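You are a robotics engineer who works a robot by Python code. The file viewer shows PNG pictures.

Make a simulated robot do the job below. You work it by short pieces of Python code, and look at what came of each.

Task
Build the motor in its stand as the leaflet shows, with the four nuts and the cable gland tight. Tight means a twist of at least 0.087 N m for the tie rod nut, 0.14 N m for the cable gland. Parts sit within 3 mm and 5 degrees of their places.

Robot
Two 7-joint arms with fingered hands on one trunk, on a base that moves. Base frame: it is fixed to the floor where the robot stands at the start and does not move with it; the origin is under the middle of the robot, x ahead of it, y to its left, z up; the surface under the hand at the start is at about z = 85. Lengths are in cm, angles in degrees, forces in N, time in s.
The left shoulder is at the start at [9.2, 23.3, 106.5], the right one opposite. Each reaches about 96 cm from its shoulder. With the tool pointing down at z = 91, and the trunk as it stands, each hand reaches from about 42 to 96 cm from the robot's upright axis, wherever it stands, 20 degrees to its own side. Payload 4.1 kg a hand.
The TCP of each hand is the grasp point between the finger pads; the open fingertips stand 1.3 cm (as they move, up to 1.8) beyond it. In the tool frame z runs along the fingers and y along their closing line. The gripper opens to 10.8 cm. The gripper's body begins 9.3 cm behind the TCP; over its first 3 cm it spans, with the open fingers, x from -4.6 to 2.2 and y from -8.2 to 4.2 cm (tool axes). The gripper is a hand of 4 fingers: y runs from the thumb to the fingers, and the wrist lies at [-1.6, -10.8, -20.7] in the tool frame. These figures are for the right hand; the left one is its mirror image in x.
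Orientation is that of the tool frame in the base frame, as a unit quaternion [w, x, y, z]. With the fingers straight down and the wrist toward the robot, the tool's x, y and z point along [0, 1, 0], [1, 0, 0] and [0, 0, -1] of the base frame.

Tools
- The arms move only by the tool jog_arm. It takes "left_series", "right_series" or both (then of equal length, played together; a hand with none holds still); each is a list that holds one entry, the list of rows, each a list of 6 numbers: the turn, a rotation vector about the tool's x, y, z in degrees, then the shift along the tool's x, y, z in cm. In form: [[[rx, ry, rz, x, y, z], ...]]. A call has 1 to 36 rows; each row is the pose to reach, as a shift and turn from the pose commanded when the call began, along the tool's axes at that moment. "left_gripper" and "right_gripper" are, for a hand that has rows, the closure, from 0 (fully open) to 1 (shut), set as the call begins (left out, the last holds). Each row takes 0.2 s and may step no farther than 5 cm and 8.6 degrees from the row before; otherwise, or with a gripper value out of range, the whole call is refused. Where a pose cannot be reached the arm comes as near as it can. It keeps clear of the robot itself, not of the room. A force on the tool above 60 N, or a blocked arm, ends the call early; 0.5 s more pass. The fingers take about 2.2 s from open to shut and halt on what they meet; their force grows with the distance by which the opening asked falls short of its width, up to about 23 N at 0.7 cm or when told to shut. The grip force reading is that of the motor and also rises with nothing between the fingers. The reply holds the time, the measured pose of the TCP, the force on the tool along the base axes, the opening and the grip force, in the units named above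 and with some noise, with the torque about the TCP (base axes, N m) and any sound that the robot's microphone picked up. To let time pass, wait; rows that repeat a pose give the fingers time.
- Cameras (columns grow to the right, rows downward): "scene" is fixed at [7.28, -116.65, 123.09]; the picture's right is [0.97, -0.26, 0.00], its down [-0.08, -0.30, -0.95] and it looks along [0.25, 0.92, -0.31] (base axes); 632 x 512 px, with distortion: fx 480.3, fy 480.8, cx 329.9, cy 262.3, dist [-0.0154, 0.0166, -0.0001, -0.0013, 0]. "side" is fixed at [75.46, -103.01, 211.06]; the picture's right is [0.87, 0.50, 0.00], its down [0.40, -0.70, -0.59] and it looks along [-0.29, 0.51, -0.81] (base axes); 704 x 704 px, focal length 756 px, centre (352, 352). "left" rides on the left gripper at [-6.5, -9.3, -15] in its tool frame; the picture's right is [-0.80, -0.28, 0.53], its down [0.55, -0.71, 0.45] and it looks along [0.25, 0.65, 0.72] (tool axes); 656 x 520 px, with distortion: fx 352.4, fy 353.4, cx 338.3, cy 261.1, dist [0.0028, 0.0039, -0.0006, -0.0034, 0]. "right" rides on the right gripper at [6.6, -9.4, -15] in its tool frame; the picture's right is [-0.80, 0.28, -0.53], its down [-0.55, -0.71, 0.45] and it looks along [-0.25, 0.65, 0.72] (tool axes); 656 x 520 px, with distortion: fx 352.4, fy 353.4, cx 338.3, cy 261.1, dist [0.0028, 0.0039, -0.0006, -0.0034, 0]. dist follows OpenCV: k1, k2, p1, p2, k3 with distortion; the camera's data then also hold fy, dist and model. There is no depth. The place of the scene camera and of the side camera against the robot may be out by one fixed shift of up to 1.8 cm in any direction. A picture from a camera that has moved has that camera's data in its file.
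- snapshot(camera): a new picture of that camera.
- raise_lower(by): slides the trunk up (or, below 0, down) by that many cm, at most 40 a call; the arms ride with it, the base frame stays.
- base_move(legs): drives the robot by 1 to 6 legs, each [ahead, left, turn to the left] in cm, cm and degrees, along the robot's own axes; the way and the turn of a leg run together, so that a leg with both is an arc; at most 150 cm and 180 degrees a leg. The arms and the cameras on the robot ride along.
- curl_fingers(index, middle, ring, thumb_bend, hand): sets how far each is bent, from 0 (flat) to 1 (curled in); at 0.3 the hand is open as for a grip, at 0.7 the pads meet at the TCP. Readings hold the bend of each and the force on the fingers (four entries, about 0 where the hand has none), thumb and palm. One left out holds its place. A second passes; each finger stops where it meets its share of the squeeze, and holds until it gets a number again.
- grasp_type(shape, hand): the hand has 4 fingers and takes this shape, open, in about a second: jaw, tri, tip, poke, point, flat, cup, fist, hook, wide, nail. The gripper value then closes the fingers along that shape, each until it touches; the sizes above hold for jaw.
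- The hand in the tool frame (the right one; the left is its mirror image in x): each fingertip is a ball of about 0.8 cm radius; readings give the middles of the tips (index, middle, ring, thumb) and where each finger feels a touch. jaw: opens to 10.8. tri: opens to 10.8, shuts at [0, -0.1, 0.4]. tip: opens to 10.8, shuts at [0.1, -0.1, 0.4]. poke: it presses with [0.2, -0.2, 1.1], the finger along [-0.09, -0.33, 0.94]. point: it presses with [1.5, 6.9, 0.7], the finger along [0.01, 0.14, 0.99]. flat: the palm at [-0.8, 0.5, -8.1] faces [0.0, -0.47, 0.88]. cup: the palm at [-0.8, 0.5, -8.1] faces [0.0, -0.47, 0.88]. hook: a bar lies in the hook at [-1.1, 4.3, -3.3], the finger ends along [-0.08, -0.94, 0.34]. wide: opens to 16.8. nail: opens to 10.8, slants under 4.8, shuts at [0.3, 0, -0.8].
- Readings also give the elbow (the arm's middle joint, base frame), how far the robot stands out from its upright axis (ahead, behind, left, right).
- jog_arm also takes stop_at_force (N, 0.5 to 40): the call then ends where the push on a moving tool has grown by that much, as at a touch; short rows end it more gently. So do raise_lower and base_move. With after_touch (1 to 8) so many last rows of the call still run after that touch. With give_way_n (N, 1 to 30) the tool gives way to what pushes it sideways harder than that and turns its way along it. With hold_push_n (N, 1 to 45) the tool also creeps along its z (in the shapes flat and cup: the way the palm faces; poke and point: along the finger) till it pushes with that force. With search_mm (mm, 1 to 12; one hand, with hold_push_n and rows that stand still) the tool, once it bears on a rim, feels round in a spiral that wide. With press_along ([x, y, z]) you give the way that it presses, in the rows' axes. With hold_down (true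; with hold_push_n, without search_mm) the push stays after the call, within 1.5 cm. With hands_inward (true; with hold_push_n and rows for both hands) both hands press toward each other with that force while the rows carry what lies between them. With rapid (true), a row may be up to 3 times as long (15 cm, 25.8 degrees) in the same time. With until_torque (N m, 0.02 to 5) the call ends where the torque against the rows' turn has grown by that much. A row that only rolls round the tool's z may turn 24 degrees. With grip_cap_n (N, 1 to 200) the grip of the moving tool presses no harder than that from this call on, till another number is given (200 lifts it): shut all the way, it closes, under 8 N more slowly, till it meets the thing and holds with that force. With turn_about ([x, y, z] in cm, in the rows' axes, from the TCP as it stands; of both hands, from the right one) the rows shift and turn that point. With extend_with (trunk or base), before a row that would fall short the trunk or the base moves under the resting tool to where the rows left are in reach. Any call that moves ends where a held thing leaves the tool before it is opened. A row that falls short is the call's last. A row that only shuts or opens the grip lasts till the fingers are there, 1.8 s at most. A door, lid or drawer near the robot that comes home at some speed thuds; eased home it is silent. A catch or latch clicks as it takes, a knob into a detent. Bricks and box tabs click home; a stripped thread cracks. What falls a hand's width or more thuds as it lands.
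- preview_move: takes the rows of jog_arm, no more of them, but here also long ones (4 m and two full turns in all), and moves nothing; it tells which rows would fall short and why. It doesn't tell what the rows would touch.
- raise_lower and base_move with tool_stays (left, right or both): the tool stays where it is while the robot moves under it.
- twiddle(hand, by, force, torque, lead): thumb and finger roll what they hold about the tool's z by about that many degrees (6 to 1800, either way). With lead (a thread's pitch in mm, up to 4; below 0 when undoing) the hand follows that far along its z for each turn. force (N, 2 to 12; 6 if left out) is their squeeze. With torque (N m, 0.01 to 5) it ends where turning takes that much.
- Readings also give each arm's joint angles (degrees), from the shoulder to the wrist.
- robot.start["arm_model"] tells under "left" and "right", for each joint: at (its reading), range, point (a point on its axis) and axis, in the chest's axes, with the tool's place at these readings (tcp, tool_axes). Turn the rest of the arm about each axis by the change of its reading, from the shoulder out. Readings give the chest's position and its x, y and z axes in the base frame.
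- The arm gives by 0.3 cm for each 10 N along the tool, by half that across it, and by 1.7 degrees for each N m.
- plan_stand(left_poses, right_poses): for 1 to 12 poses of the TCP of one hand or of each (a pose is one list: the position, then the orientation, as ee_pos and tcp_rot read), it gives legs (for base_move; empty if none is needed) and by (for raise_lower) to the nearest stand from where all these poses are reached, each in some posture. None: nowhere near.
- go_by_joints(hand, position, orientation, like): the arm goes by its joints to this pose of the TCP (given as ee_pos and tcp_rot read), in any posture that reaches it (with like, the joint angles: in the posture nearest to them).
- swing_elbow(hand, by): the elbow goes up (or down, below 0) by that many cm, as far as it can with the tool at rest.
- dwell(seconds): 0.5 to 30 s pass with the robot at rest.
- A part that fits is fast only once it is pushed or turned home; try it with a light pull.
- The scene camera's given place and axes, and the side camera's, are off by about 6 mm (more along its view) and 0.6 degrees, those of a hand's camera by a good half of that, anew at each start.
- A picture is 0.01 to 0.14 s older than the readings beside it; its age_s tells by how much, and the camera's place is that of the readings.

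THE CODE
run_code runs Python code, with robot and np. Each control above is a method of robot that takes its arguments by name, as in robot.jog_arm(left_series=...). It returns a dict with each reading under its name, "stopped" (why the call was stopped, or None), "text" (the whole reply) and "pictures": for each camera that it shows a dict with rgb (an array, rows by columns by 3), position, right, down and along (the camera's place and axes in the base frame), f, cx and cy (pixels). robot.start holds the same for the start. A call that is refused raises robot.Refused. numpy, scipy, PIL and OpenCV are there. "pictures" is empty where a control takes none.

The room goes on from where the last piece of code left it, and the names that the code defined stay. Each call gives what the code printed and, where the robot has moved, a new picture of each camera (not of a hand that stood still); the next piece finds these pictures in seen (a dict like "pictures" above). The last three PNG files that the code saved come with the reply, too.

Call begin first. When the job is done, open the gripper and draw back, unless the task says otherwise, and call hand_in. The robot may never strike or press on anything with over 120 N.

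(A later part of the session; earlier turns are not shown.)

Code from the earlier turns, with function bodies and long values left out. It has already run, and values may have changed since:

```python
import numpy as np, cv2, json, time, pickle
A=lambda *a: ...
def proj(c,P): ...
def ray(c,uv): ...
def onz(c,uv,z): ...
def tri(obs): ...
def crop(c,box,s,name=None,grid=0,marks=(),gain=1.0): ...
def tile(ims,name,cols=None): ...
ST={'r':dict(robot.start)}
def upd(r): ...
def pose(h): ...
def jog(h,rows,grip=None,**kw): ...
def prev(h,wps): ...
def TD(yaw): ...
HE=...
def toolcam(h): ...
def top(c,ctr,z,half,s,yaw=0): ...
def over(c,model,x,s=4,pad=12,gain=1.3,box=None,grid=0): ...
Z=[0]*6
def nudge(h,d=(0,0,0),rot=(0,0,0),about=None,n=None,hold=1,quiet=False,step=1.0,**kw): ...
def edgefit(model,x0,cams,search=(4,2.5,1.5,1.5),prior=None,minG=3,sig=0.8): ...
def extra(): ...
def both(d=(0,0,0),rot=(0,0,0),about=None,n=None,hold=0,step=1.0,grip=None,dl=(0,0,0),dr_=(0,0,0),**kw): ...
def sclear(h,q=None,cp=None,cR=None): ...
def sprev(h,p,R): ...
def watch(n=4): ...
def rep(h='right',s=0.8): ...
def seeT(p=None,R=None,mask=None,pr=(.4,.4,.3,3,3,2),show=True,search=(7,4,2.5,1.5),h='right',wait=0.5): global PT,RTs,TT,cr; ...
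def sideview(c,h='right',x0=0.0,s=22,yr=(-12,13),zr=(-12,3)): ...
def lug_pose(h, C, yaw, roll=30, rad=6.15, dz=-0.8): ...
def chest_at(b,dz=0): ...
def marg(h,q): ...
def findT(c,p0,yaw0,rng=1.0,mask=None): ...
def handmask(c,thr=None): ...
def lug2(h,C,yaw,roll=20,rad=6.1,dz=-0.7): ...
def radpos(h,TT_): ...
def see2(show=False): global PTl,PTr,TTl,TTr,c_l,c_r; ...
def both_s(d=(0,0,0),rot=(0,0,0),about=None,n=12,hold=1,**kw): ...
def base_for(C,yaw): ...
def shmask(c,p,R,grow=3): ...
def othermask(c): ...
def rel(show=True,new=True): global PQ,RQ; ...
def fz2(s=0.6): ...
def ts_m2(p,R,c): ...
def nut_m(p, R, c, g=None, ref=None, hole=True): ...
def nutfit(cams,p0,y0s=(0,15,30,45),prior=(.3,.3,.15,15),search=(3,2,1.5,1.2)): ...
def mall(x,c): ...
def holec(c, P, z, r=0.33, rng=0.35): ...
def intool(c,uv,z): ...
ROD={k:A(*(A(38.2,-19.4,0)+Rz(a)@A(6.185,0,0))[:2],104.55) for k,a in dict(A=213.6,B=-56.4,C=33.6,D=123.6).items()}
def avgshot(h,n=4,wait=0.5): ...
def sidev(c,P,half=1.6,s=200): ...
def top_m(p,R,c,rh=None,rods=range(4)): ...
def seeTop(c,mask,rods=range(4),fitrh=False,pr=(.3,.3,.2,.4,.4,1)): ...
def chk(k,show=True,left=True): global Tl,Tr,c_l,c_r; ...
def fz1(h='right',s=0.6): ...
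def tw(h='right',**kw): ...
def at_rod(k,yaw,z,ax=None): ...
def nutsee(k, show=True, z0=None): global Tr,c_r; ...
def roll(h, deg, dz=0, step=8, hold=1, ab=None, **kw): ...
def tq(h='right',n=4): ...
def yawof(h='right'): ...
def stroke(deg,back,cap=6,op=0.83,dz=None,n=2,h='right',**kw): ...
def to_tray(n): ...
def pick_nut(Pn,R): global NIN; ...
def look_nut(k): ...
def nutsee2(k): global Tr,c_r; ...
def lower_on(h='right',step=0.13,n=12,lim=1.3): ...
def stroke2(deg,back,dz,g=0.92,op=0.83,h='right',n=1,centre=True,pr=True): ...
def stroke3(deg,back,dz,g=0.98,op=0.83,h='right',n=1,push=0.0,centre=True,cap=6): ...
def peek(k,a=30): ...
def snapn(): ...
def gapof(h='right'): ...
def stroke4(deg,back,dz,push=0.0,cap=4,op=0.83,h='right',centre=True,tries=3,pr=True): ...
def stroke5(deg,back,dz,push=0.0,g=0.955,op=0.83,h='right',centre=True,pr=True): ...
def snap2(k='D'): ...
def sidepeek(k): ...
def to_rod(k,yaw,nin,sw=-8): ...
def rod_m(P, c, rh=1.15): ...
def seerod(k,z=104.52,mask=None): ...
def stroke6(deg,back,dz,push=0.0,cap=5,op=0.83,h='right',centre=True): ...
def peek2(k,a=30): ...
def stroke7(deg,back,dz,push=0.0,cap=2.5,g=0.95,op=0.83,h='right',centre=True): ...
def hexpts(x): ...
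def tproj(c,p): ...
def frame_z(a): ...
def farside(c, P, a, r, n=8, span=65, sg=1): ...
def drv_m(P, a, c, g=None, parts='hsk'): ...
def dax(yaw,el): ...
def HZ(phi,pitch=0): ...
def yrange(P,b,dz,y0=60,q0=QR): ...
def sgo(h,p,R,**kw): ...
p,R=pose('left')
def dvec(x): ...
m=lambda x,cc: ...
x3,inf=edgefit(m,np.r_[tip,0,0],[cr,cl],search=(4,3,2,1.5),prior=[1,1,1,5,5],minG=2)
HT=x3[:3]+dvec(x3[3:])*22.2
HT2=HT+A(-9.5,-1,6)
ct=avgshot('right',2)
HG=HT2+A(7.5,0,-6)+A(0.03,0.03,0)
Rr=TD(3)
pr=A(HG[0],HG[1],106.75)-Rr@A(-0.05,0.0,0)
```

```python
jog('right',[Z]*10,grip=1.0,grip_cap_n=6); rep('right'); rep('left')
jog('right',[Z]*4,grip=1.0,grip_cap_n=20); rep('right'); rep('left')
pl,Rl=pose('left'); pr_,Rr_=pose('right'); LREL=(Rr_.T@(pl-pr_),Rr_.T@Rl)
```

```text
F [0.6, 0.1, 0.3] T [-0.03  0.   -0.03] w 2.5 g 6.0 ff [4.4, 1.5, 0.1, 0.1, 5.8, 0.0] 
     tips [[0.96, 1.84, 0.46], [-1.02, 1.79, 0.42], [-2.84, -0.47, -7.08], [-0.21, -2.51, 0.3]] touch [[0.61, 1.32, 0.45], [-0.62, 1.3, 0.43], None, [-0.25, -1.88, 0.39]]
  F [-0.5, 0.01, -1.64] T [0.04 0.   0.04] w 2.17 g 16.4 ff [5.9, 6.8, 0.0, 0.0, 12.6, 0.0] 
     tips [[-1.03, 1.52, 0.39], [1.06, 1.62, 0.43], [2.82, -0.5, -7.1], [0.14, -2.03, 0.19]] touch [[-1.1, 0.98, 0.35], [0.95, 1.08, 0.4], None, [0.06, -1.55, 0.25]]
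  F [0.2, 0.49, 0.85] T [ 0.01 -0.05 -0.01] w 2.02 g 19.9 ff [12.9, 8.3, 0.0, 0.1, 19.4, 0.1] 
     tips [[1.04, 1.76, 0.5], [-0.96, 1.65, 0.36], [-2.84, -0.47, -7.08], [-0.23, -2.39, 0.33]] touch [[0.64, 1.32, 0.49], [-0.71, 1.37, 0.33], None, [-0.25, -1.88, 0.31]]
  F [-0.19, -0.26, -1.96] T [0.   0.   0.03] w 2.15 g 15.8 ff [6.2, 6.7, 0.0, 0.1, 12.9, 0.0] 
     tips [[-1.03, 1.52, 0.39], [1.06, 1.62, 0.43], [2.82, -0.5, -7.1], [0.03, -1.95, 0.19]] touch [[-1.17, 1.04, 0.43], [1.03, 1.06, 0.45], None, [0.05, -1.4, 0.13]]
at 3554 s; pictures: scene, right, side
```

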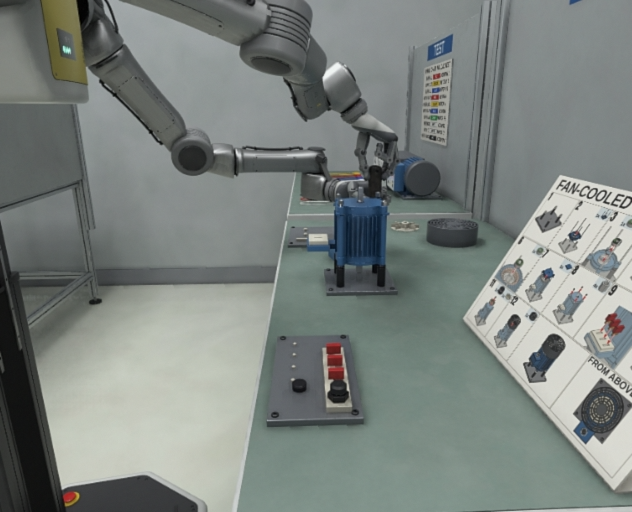

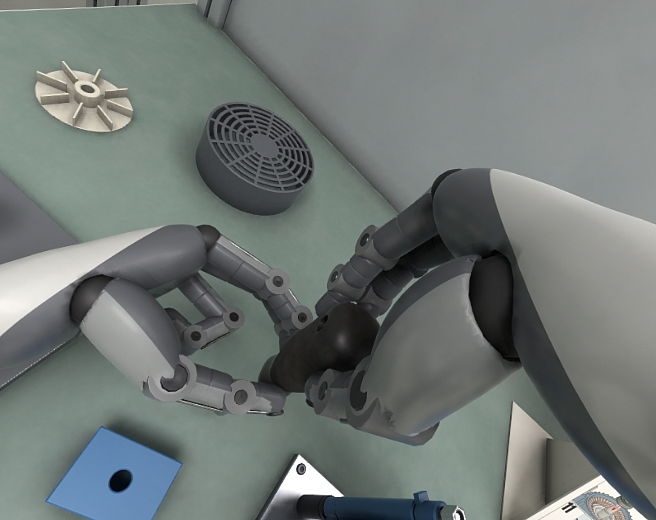

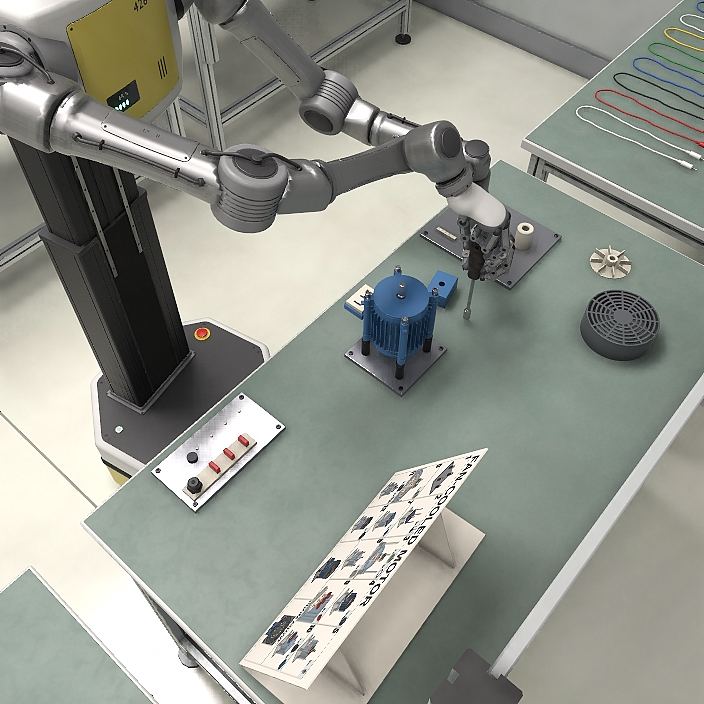

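```python
jog('left',[Z]*5,grip=0.5); rep('right')
nudge('left',(-3,6,0),step=1.5)
cr=avgshot('right',3); cl=avgshot('left',3); cl['mask']=None; cr['mask']=None
ms=lambda x,cc:drv_m(x[:3],dvec(x[3:5]),cc,parts='hk')
pr_,Rr_=pose('right'); x0=np.r_[x3[:3]+A(-2,-1,0),0,0]
x4,inf=edgefit(ms,x0,[cr,cl],search=(5,3,2,1.5),prior=[1,1,1,5,5],minG=2); print(x4.round(2),inf,((x4[:3]-cr['tp'])@cr['tR']).round(2))
tile([over(cr,ms,x4,5,pad=20),over(cl,ms,x4,2.5,pad=20)],'a.png')
```

```text
F [0.16, 0.23, 0.0] T [0.   0.02 0.03] w 2.02 g 20.3 ff [13.8, 7.8, 0.1, 0.0, 19.3, 0.0] 
     tips [[1.04, 1.76, 0.5], [-0.99, 1.69, 0.45], [-2.84, -0.47, -7.08], [-0.23, -2.39, 0.33]] touch [[0.63, 1.21, 0.53], [-0.62, 1.3, 0.42], None, [-0.17, -1.87, 0.26]]
[l] t=3559 p=[ 44.1    2.07 100.82] yaw=0.1 tilt=83.6 F=[0.1 0.1 0.1] T=[-0.03 -0.02  0.03] w=5.36 g=0.1 ff=[0.0, 0.1, 0.0, 0.1, 0.0, 0.0]  
[46.64 -4.23 86.4   1.42 -1.21] used 78/98 med 0.33px in 0.63 [ 0.18 -0.24 20.52]
at 3560 s; pictures: scene, left, side
```

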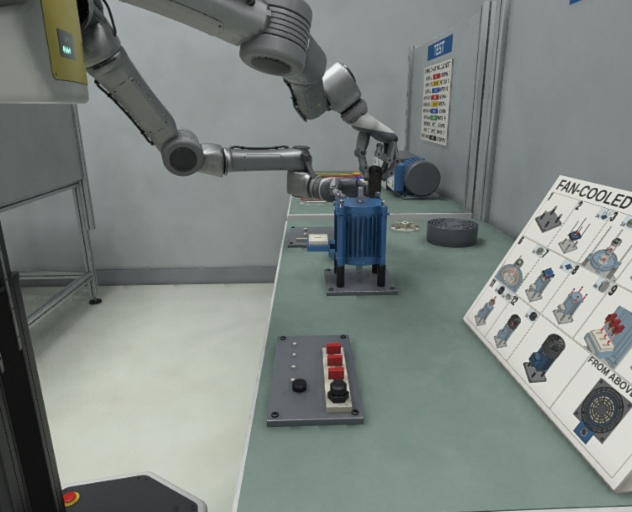

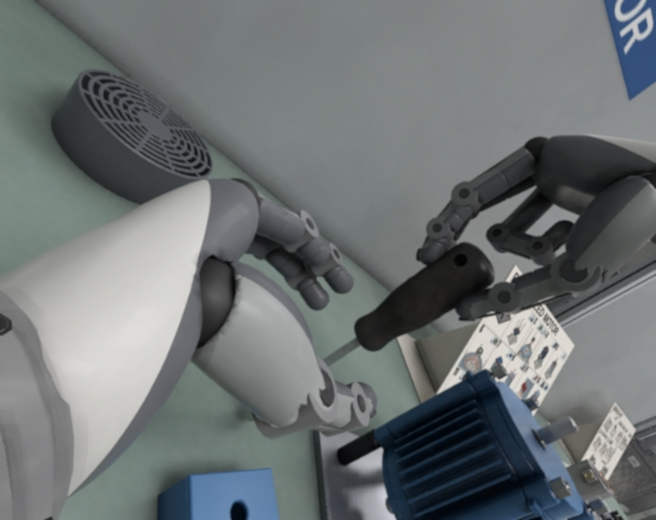

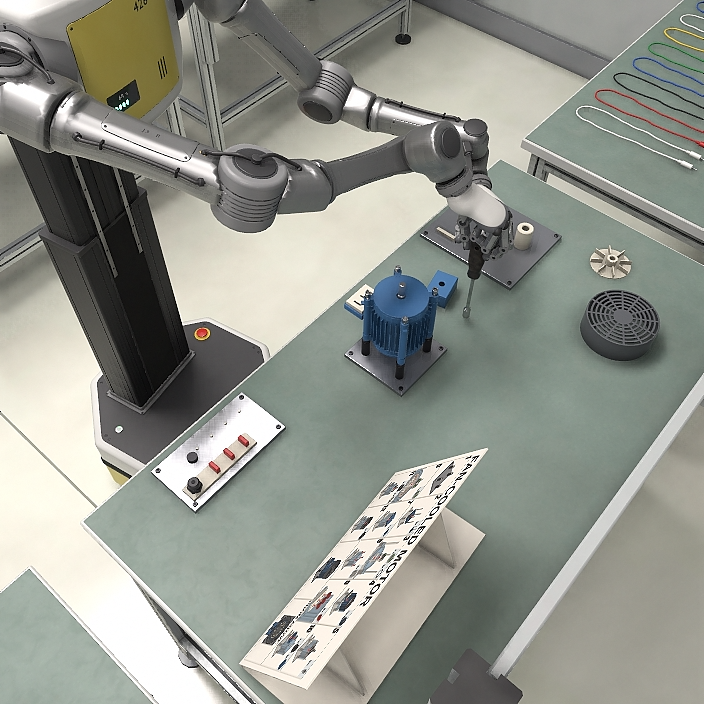

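```python
DT=A(0.18,-0.24,20.5)
sgo('right',A(46.9,-4.3,128),TD(3),step=2,quiet=True)
sgo('right',A(38,-2,136),TD(30),step=2); print(ST['r']['right_joint angles'])
pr_,Rr_=pose('right'); tip=pr_+Rr_@DT; print(tip)
# left camera 13 cm from the tip, 40 degrees below
Rl=HZ(-90,-25); v=Rl@ray(toolcam('left'),(560,220)); print(v.round(2))
pl=tip-v*14-Rl@HE['left']['pc']; print(pl.round(1)); sprev('left',pl,Rl); print(prev('left',[(pl,Rl)])[:300])
```

```text
[r] t=3565 p=[ 38.07  -1.93 136.01] yaw=30.3 tilt=0.3 F=[ 0.2  0.4 -0.8] T=[-0.01  0.   -0.04] w=1.96 g=20.1 ff=[13.5, 6.6, 0.1, 0.0, 18.5, 0.0]  
[96.9, 18.4, -66.4, 89.9, 63.9, -78.3, 62.6]
[ 37.88  -1.87 115.51]
[ 0.47 -0.65  0.6 ]
[ 41.1 -10.1 107.5]
   left q [ 20.   8.  10.  68. 119. -59.   1.] e0.00 {'rotor': 19.7, 'rods': 13.9, 'leaf': 48.8, 'lid': 5.2, 'bench': 6.0}
every row is in reach
left fingertips at the last pose, as now bent (base frame): [[44.3, -10.2, 108.6], [44.3, -11.0, 106.8], [40.1, -5.9, 102.5], [37.4, -10.6, 107.3]]
at 3565 s; pictures: scene, right, side
```

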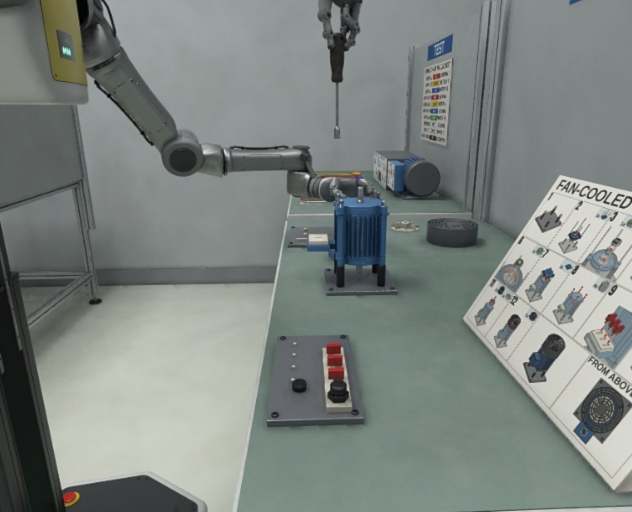

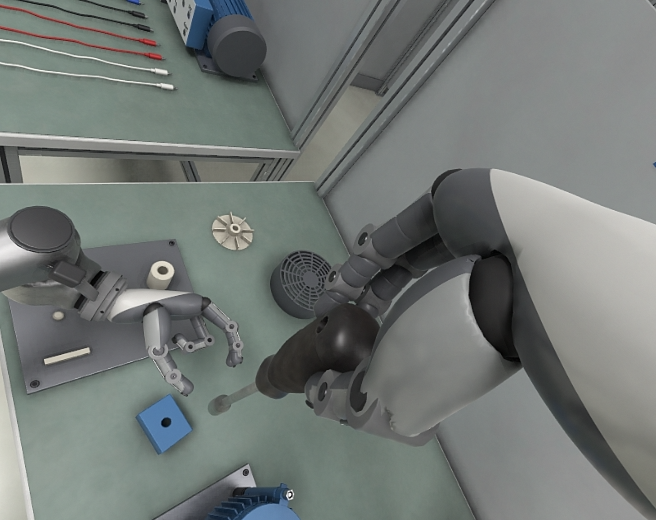

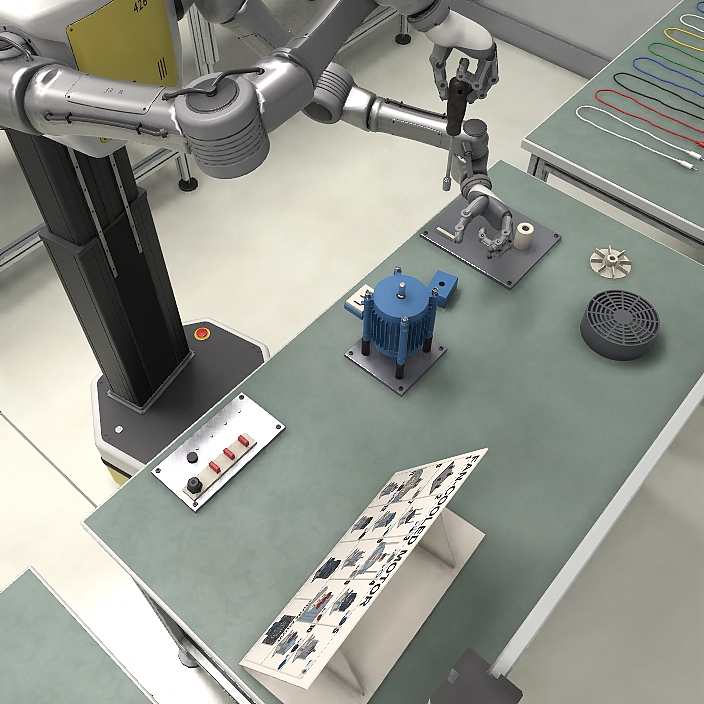

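```python
Rl=HZ(-90,-18); sgo('left',A(41,0,108),Rl,step=2); print(sclear('left'))
pl,Rl=pose('left'); v=Rl@ray(toolcam('left'),(590,220)); tip=pl+Rl@HE['left']['pc']+v*13; print(v.round(2),tip.round(1))
Rr=TD(30); sgo('right',A(38,-2,max(136,tip[2]+20.5)),Rr,step=2,quiet=True); sgo('right',tip-Rr@DT,Rr,step=1.5)
cl=avgshot('left',4); cr=avgshot('right',2)
u=proj(cl,tip); crop(cl,(u[0]-50,u[1]-50,u[0]+60,u[1]+50),8,gain=1.8,grid=10).save('c1.png')
```

```text
[l] t=3567 p=[ 40.92  -0.21 108.01] yaw=0.1 tilt=107.7 F=[-0.6 -0.3  0.3] T=[ 0.03 -0.05  0.  ] w=5.36 g=0.1 ff=[0.0, 0.1, 0.0, 0.0, 0.0, 0.1]  
{'rotor': 16.0, 'rods': 24.9, 'leaf': 59.8, 'lid': 13.9, 'bench': 9.1}
[ 0.43 -0.71  0.56] [ 36.8   7.8 117.1]
[r] t=3570 p=[ 37.07   7.59 137.52] yaw=29.7 tilt=0.1 F=[ 0.   0.6 -0.9] T=[-0.02  0.02  0.05] w=1.93 g=20.1 ff=[14.0, 6.8, 0.1, 0.0, 18.8, 0.0]
at 3571 s; pictures: scene, right, left, side, c1.png
```

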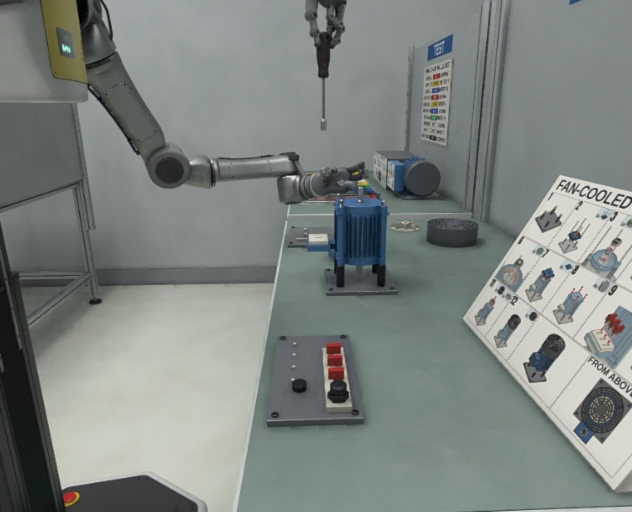

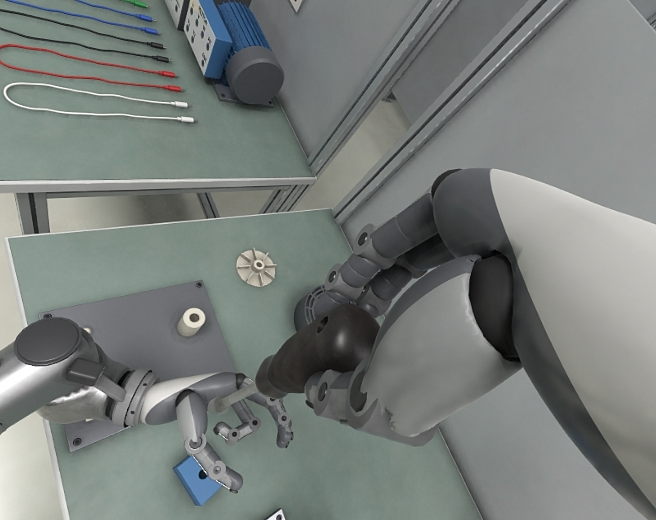

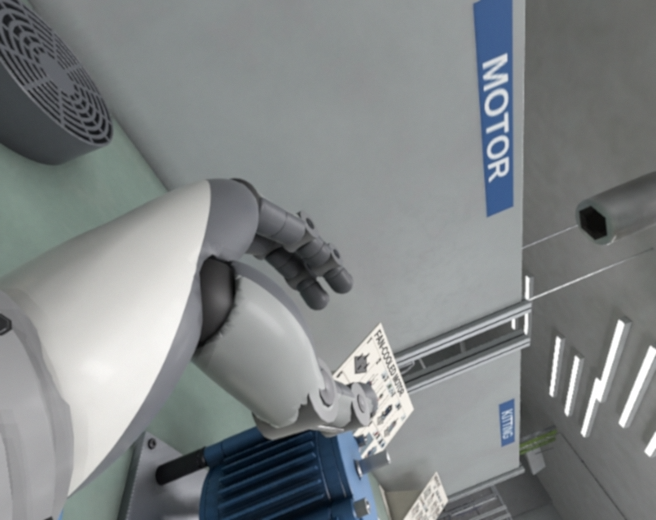

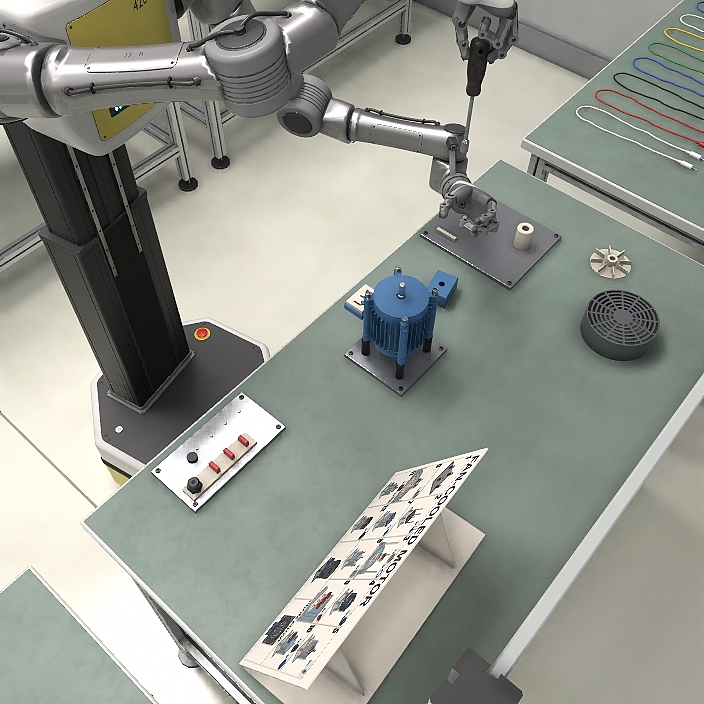

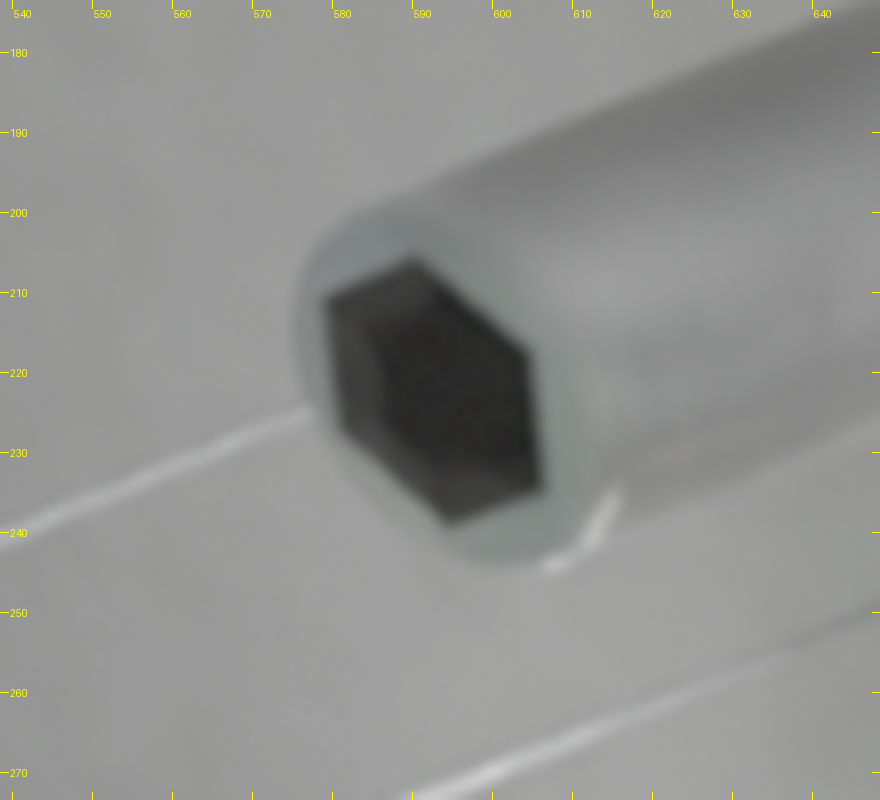

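```python
V=[(590.5,205.3),(604.6,217.5),(606.5,234.5),(594.8,239.2),(581,227),(579,210.8)]
cen=np.mean(V,0)
xr=cr['tp']+cr['tR']@DT
Pm,e=tri([(cl,cen),(cr,proj(cr,xr))]); print(Pm.round(2),e,xr.round(2),((Pm-cr['tp'])@cr['tR']).round(2))
W=np.array([onz(cl,v,Pm[2]) for v in V]); d=W-W.mean(0); print(np.hypot(d[:,0],d[:,1]).round(3),np.degrees(np.arctan2(d[:,1],d[:,0])).round(1),yawof('right'))
tile([crop(cl,(570,195,620,250),14,gain=3.0,grid=10),sidev(cl,Pm+A(0,0,0.6),1.75,220)],'c2.png')
```

```text
[ 36.78   7.68 117.24] [2.38 0.9 ] [ 36.78   7.63 117.07] [ 0.22 -0.21 20.32]
[0.57 0.56 0.56 0.57 0.58 0.57] [  61.8  121.  -179.8 -120.5  -58.8    0.8] 29.742849256580925
at 3571 s; pictures: c2.png
```

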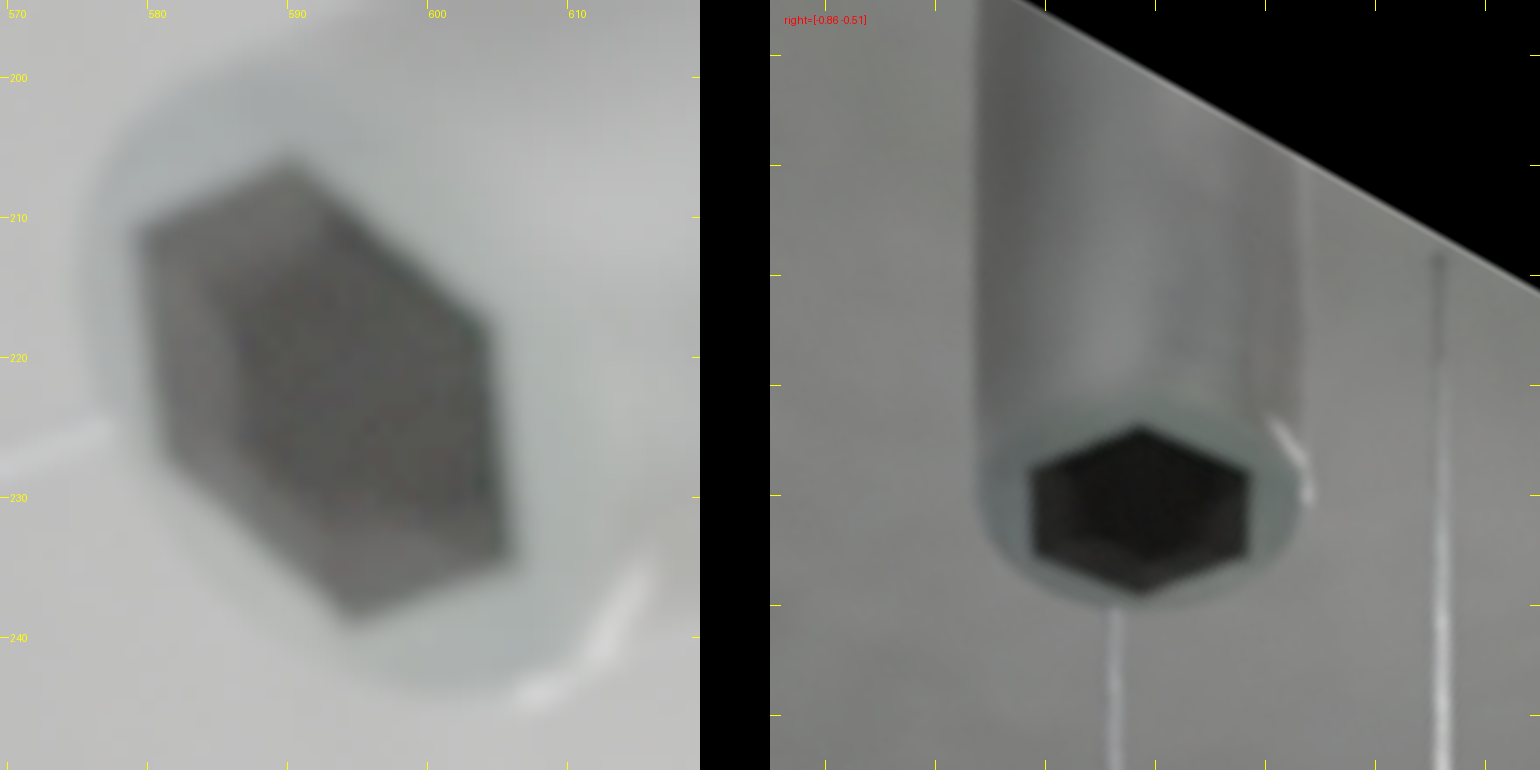

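```python
DT=A(0.2,-0.22,20.4)
def at_nut(k,yaw,z,off=(0,0)):
    R=TD(yaw); return A(ROD[k][0]+off[0],ROD[k][1]+off[1],z)-R@DT,R
sgo('right',A(34.8,-14.2,134),TD(73),step=2,quiet=True)
sgo('right',*at_nut('D',73,106.5),step=1.5); print(ST['r']['right_joint angles'],ST['r']['right_elbow'])
Rl=HZ(-90,15); pl=ROD['D']+A(0,0,0.5)-Rl@A(0,0,9.5); print(pl); sgo('left',pl,Rl,step=2); print(sclear('left'),ST['r']['left_joint angles'])
def view2(k,half=2.4,dz=0.6,name=None):
    global cl,cr,VN
    cl=avgshot('left',3); cr=avgshot('right',3,0); VN=globals().get('VN',0)+1
    tile([sidev(cl,ROD[k]+A(0,0,dz),half,int(360/half)),sidev(cr,ROD[k]+A(0,0,dz),half*1.5,int(240/half))],name or 'v%d.png'%(VN%7))
view2('D')
```

```text
[r] t=3575 p=[ 34.97 -14.03 126.77] yaw=72.6 tilt=0.1 F=[ 0.4  0.3 -1.1] T=[ 0.03  0.01 -0.01] w=1.96 g=19.3 ff=[13.3, 6.4, 0.0, 0.1, 18.9, 0.0]  
[79.2, 35.1, -61.0, 105.2, 80.2, -63.8, 12.3] [19.65, -56.06, 141.29]
[ 34.78  -5.07 107.51]
[l] t=3576 p=[ 34.59  -5.02 107.64] yaw=0.2 tilt=74.9 F=[ 0.4  0.1 -0.2] T=[0.01 0.01 0.04] w=5.36 g=0.0 ff=[0.0, 0.0, 0.1, 0.0, 0.0, 0.0]  
{'rotor': 27.1, 'rods': 23.0, 'leaf': 61.0, 'lid': 20.5, 'bench': 20.8} [7.7, 30.0, -8.2, 106.1, 83.7, -43.9, 30.8]
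at 3577 s; pictures: scene, right, left, side, v1.png
```

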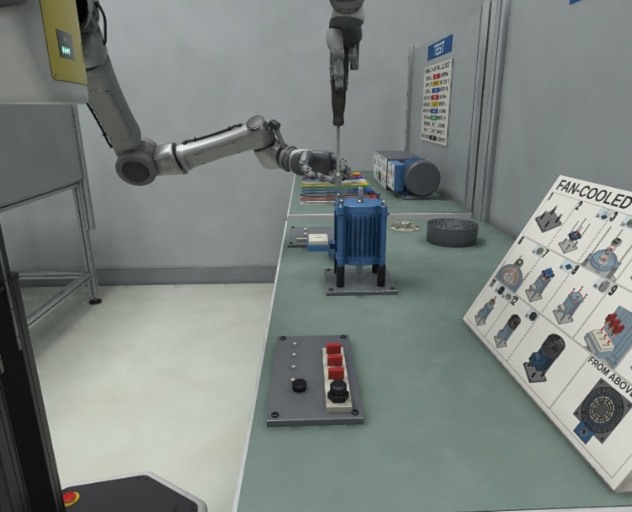

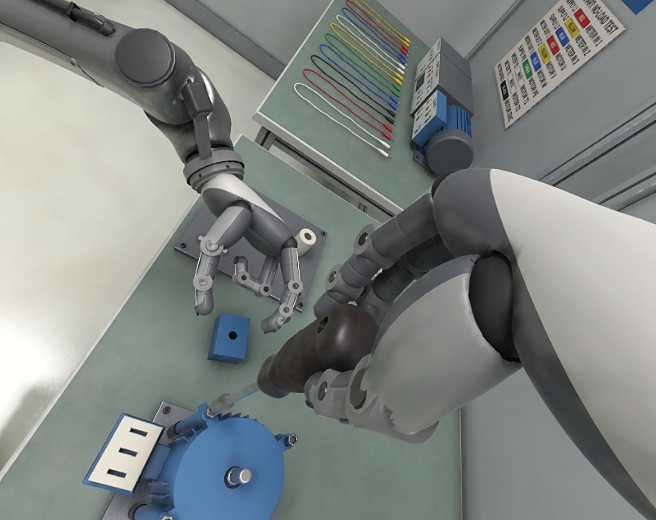

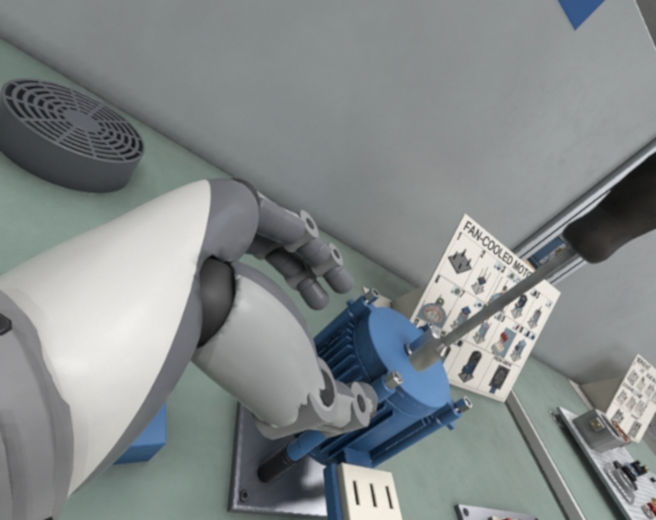

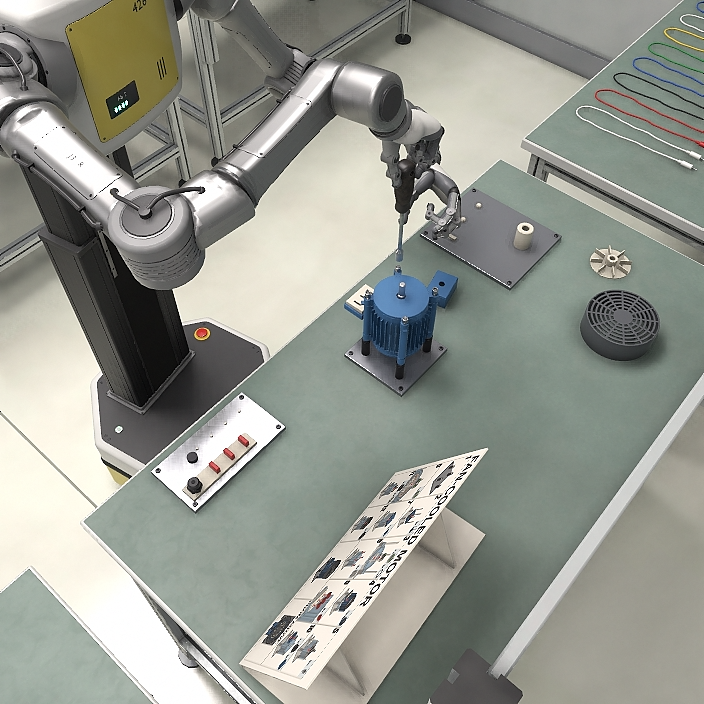

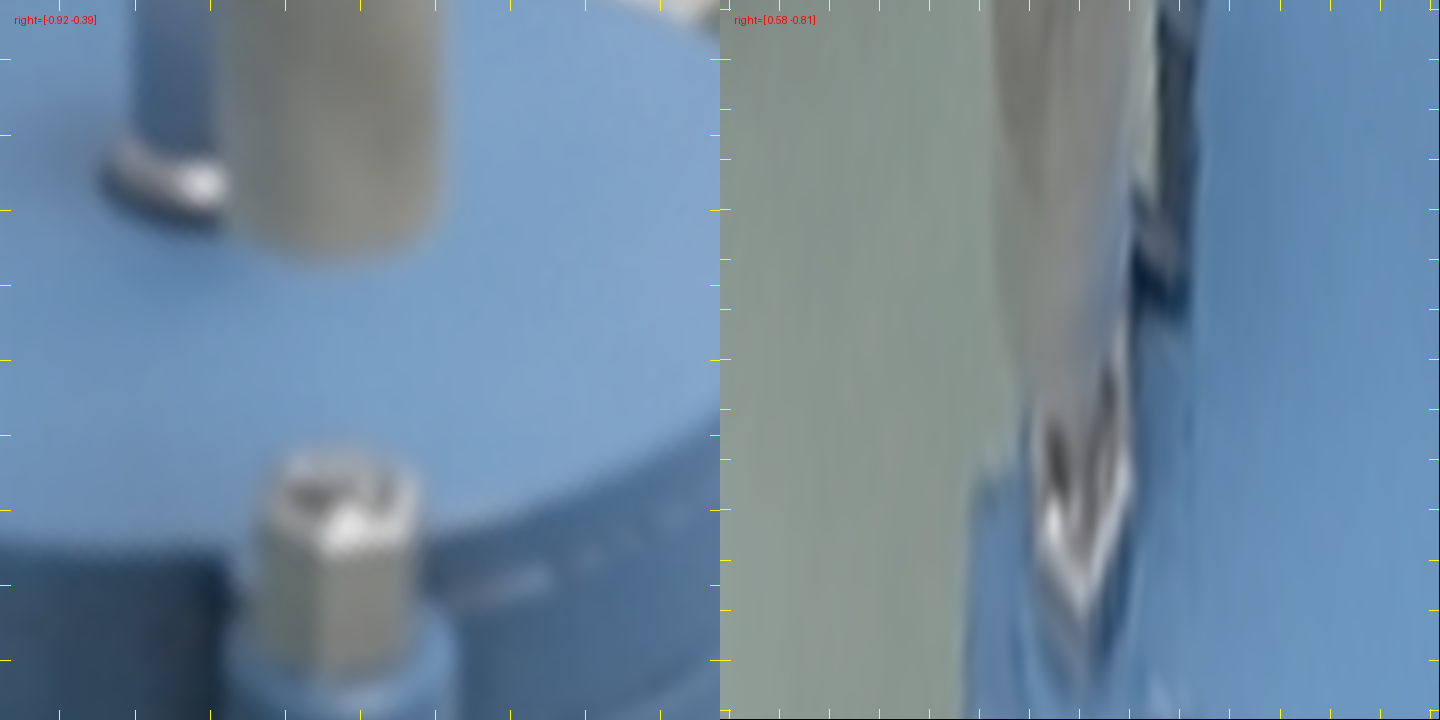

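```python
def solve2(a,b,k):
    U=[]
    for c in (cl,cr):
        d=ROD[k]-c['position']; d[2]=0; d/=np.linalg.norm(d); U.append([d[1],-d[0]])
    return np.r_[np.linalg.solve(A(U),A(a,b)),0]
d=solve2(0.03,0.2,'D'); print(d)
nudge('right',d+A(0,0,-1.3),step=0.3)
view2('D',1.8,0.0)
```

```text
[ 0.06 -0.21  0.  ]
[r] t=3578 p=[ 34.94 -14.15 125.6 ] yaw=72.6 tilt=0.2 F=[-0.2  0.2 -0.9] T=[0.   0.02 0.  ] w=1.92 g=19.9 ff=[14.1, 6.9, 0.0, 0.0, 18.7, 0.0]
at 3579 s; pictures: scene, right, side, v2.png
```

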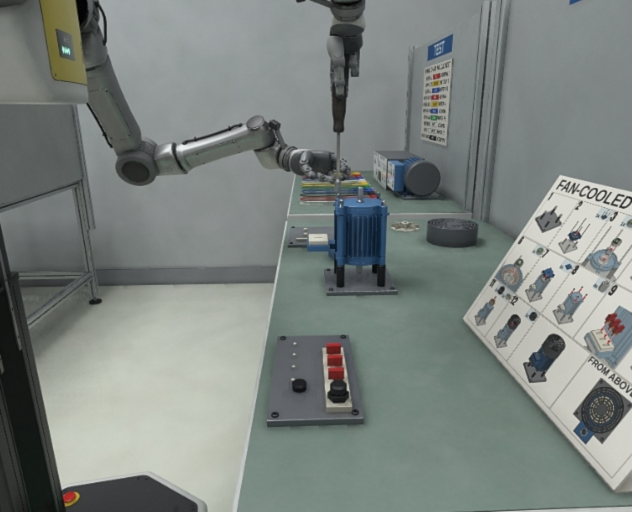

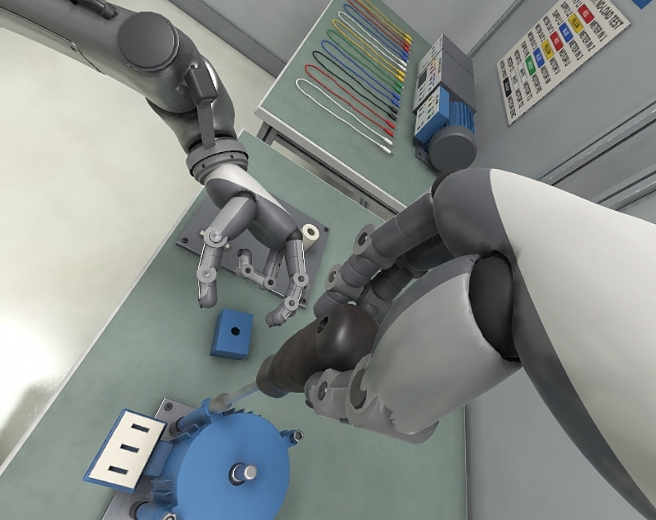

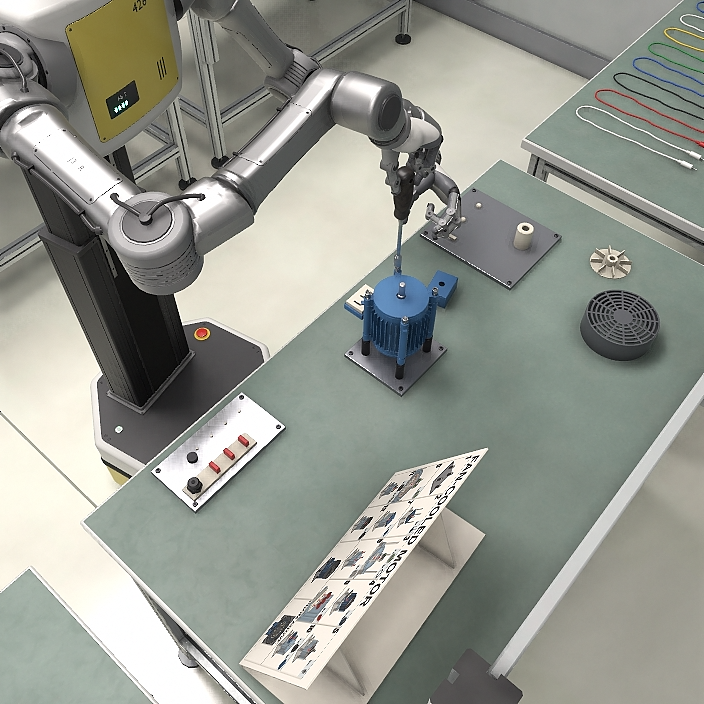

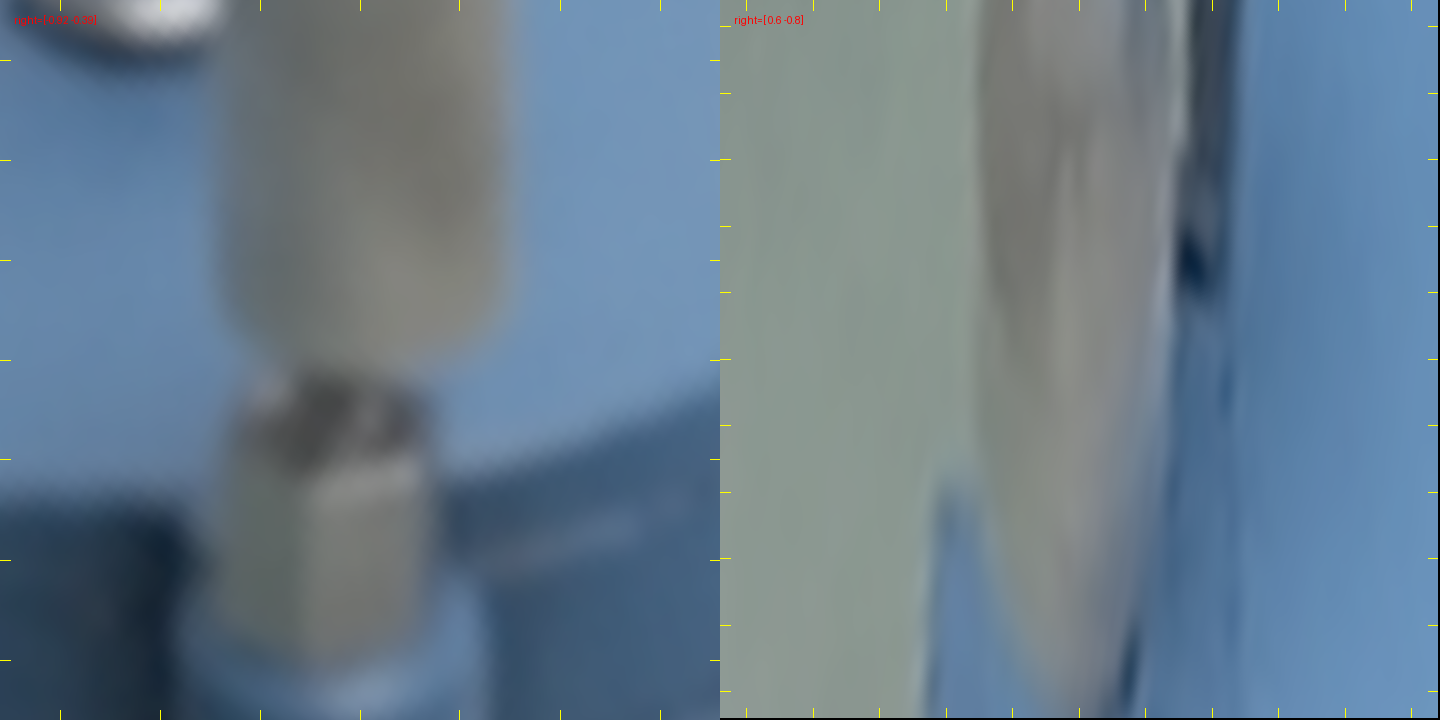

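```python
def fq(h='right',s=0.6):
    r=upd(robot.dwell(seconds=s)); f=A(r[h+'_mean force']); print('   p',pose(h)[0].round(2),'yaw %.0f'%yawof(h),'F',f,'T',r[h+'_torque'],'ff',r[h+'_finger forces'][:2]+r[h+'_finger forces'][4:5],extra()); return f
nudge('right',solve2(-0.13,0.0,'D')+A(0,0,-0.2),n=3,quiet=True); f0=fq()
for i in range(9):
    nudge('right',(0,0,-0.15),n=2,quiet=True); f=fq()
    if f[2]-f0[2]>1.5 or np.hypot(*(f-f0)[:2])>2: break
view2('D',1.8,0.0)
```

```text
p [ 35.1  -14.09 125.36] yaw 73 F [ 0.2   0.28 -1.06] T [-0.01, 0.01, -0.05] ff [14.0, 6.9, 18.9] 
   p [ 35.05 -14.13 125.26] yaw 73 F [ 0.26  0.12 -1.05] T [0.03, 0.03, 0.01] ff [14.1, 7.0, 18.8] 
   p [ 35.11 -14.11 125.  ] yaw 73 F [-0.02  0.04 -1.1 ] T [-0.02, -0.02, -0.02] ff [14.8, 7.4, 19.9] 
   p [ 35.15 -14.08 124.88] yaw 73 F [-0.11 -0.08 -1.38] T [0.0, 0.01, 0.0] ff [15.4, 7.9, 20.0] 
   p [ 35.11 -14.06 124.76] yaw 73 F [-0.04 -0.08 -1.27] T [0.01, 0.06, -0.02] ff [16.8, 10.0, 20.0] 
   p [ 35.18 -14.2  124.62] yaw 73 F [-0.07 -0.1  -1.13] T [0.06, 0.03, 0.01] ff [16.7, 10.0, 19.8] 
   p [ 35.18 -14.16 124.42] yaw 73 F [ 0.27  0.09 -0.87] T [0.02, 0.02, 0.01] ff [16.7, 9.3, 19.5] 
   p [ 35.18 -14.09 124.44] yaw 73 F [-0.11 -0.59 -0.85] T [0.02, -0.02, -0.02] ff [16.5, 9.2, 19.1] 
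   p [ 35.15 -13.92 124.18] yaw 73 F [ 0.16  0.02 -1.21] T [0.03, 0.0, 0.01] ff [16.4, 9.1, 19.1] 
   p [ 35.11 -14.12 124.08] yaw 73 F [ 0.07  0.19 -0.67] T [0.05, 0.0, 0.01] ff [16.5, 9.2, 19.2]
at 3596 s; pictures: scene, right, side, v3.png
```

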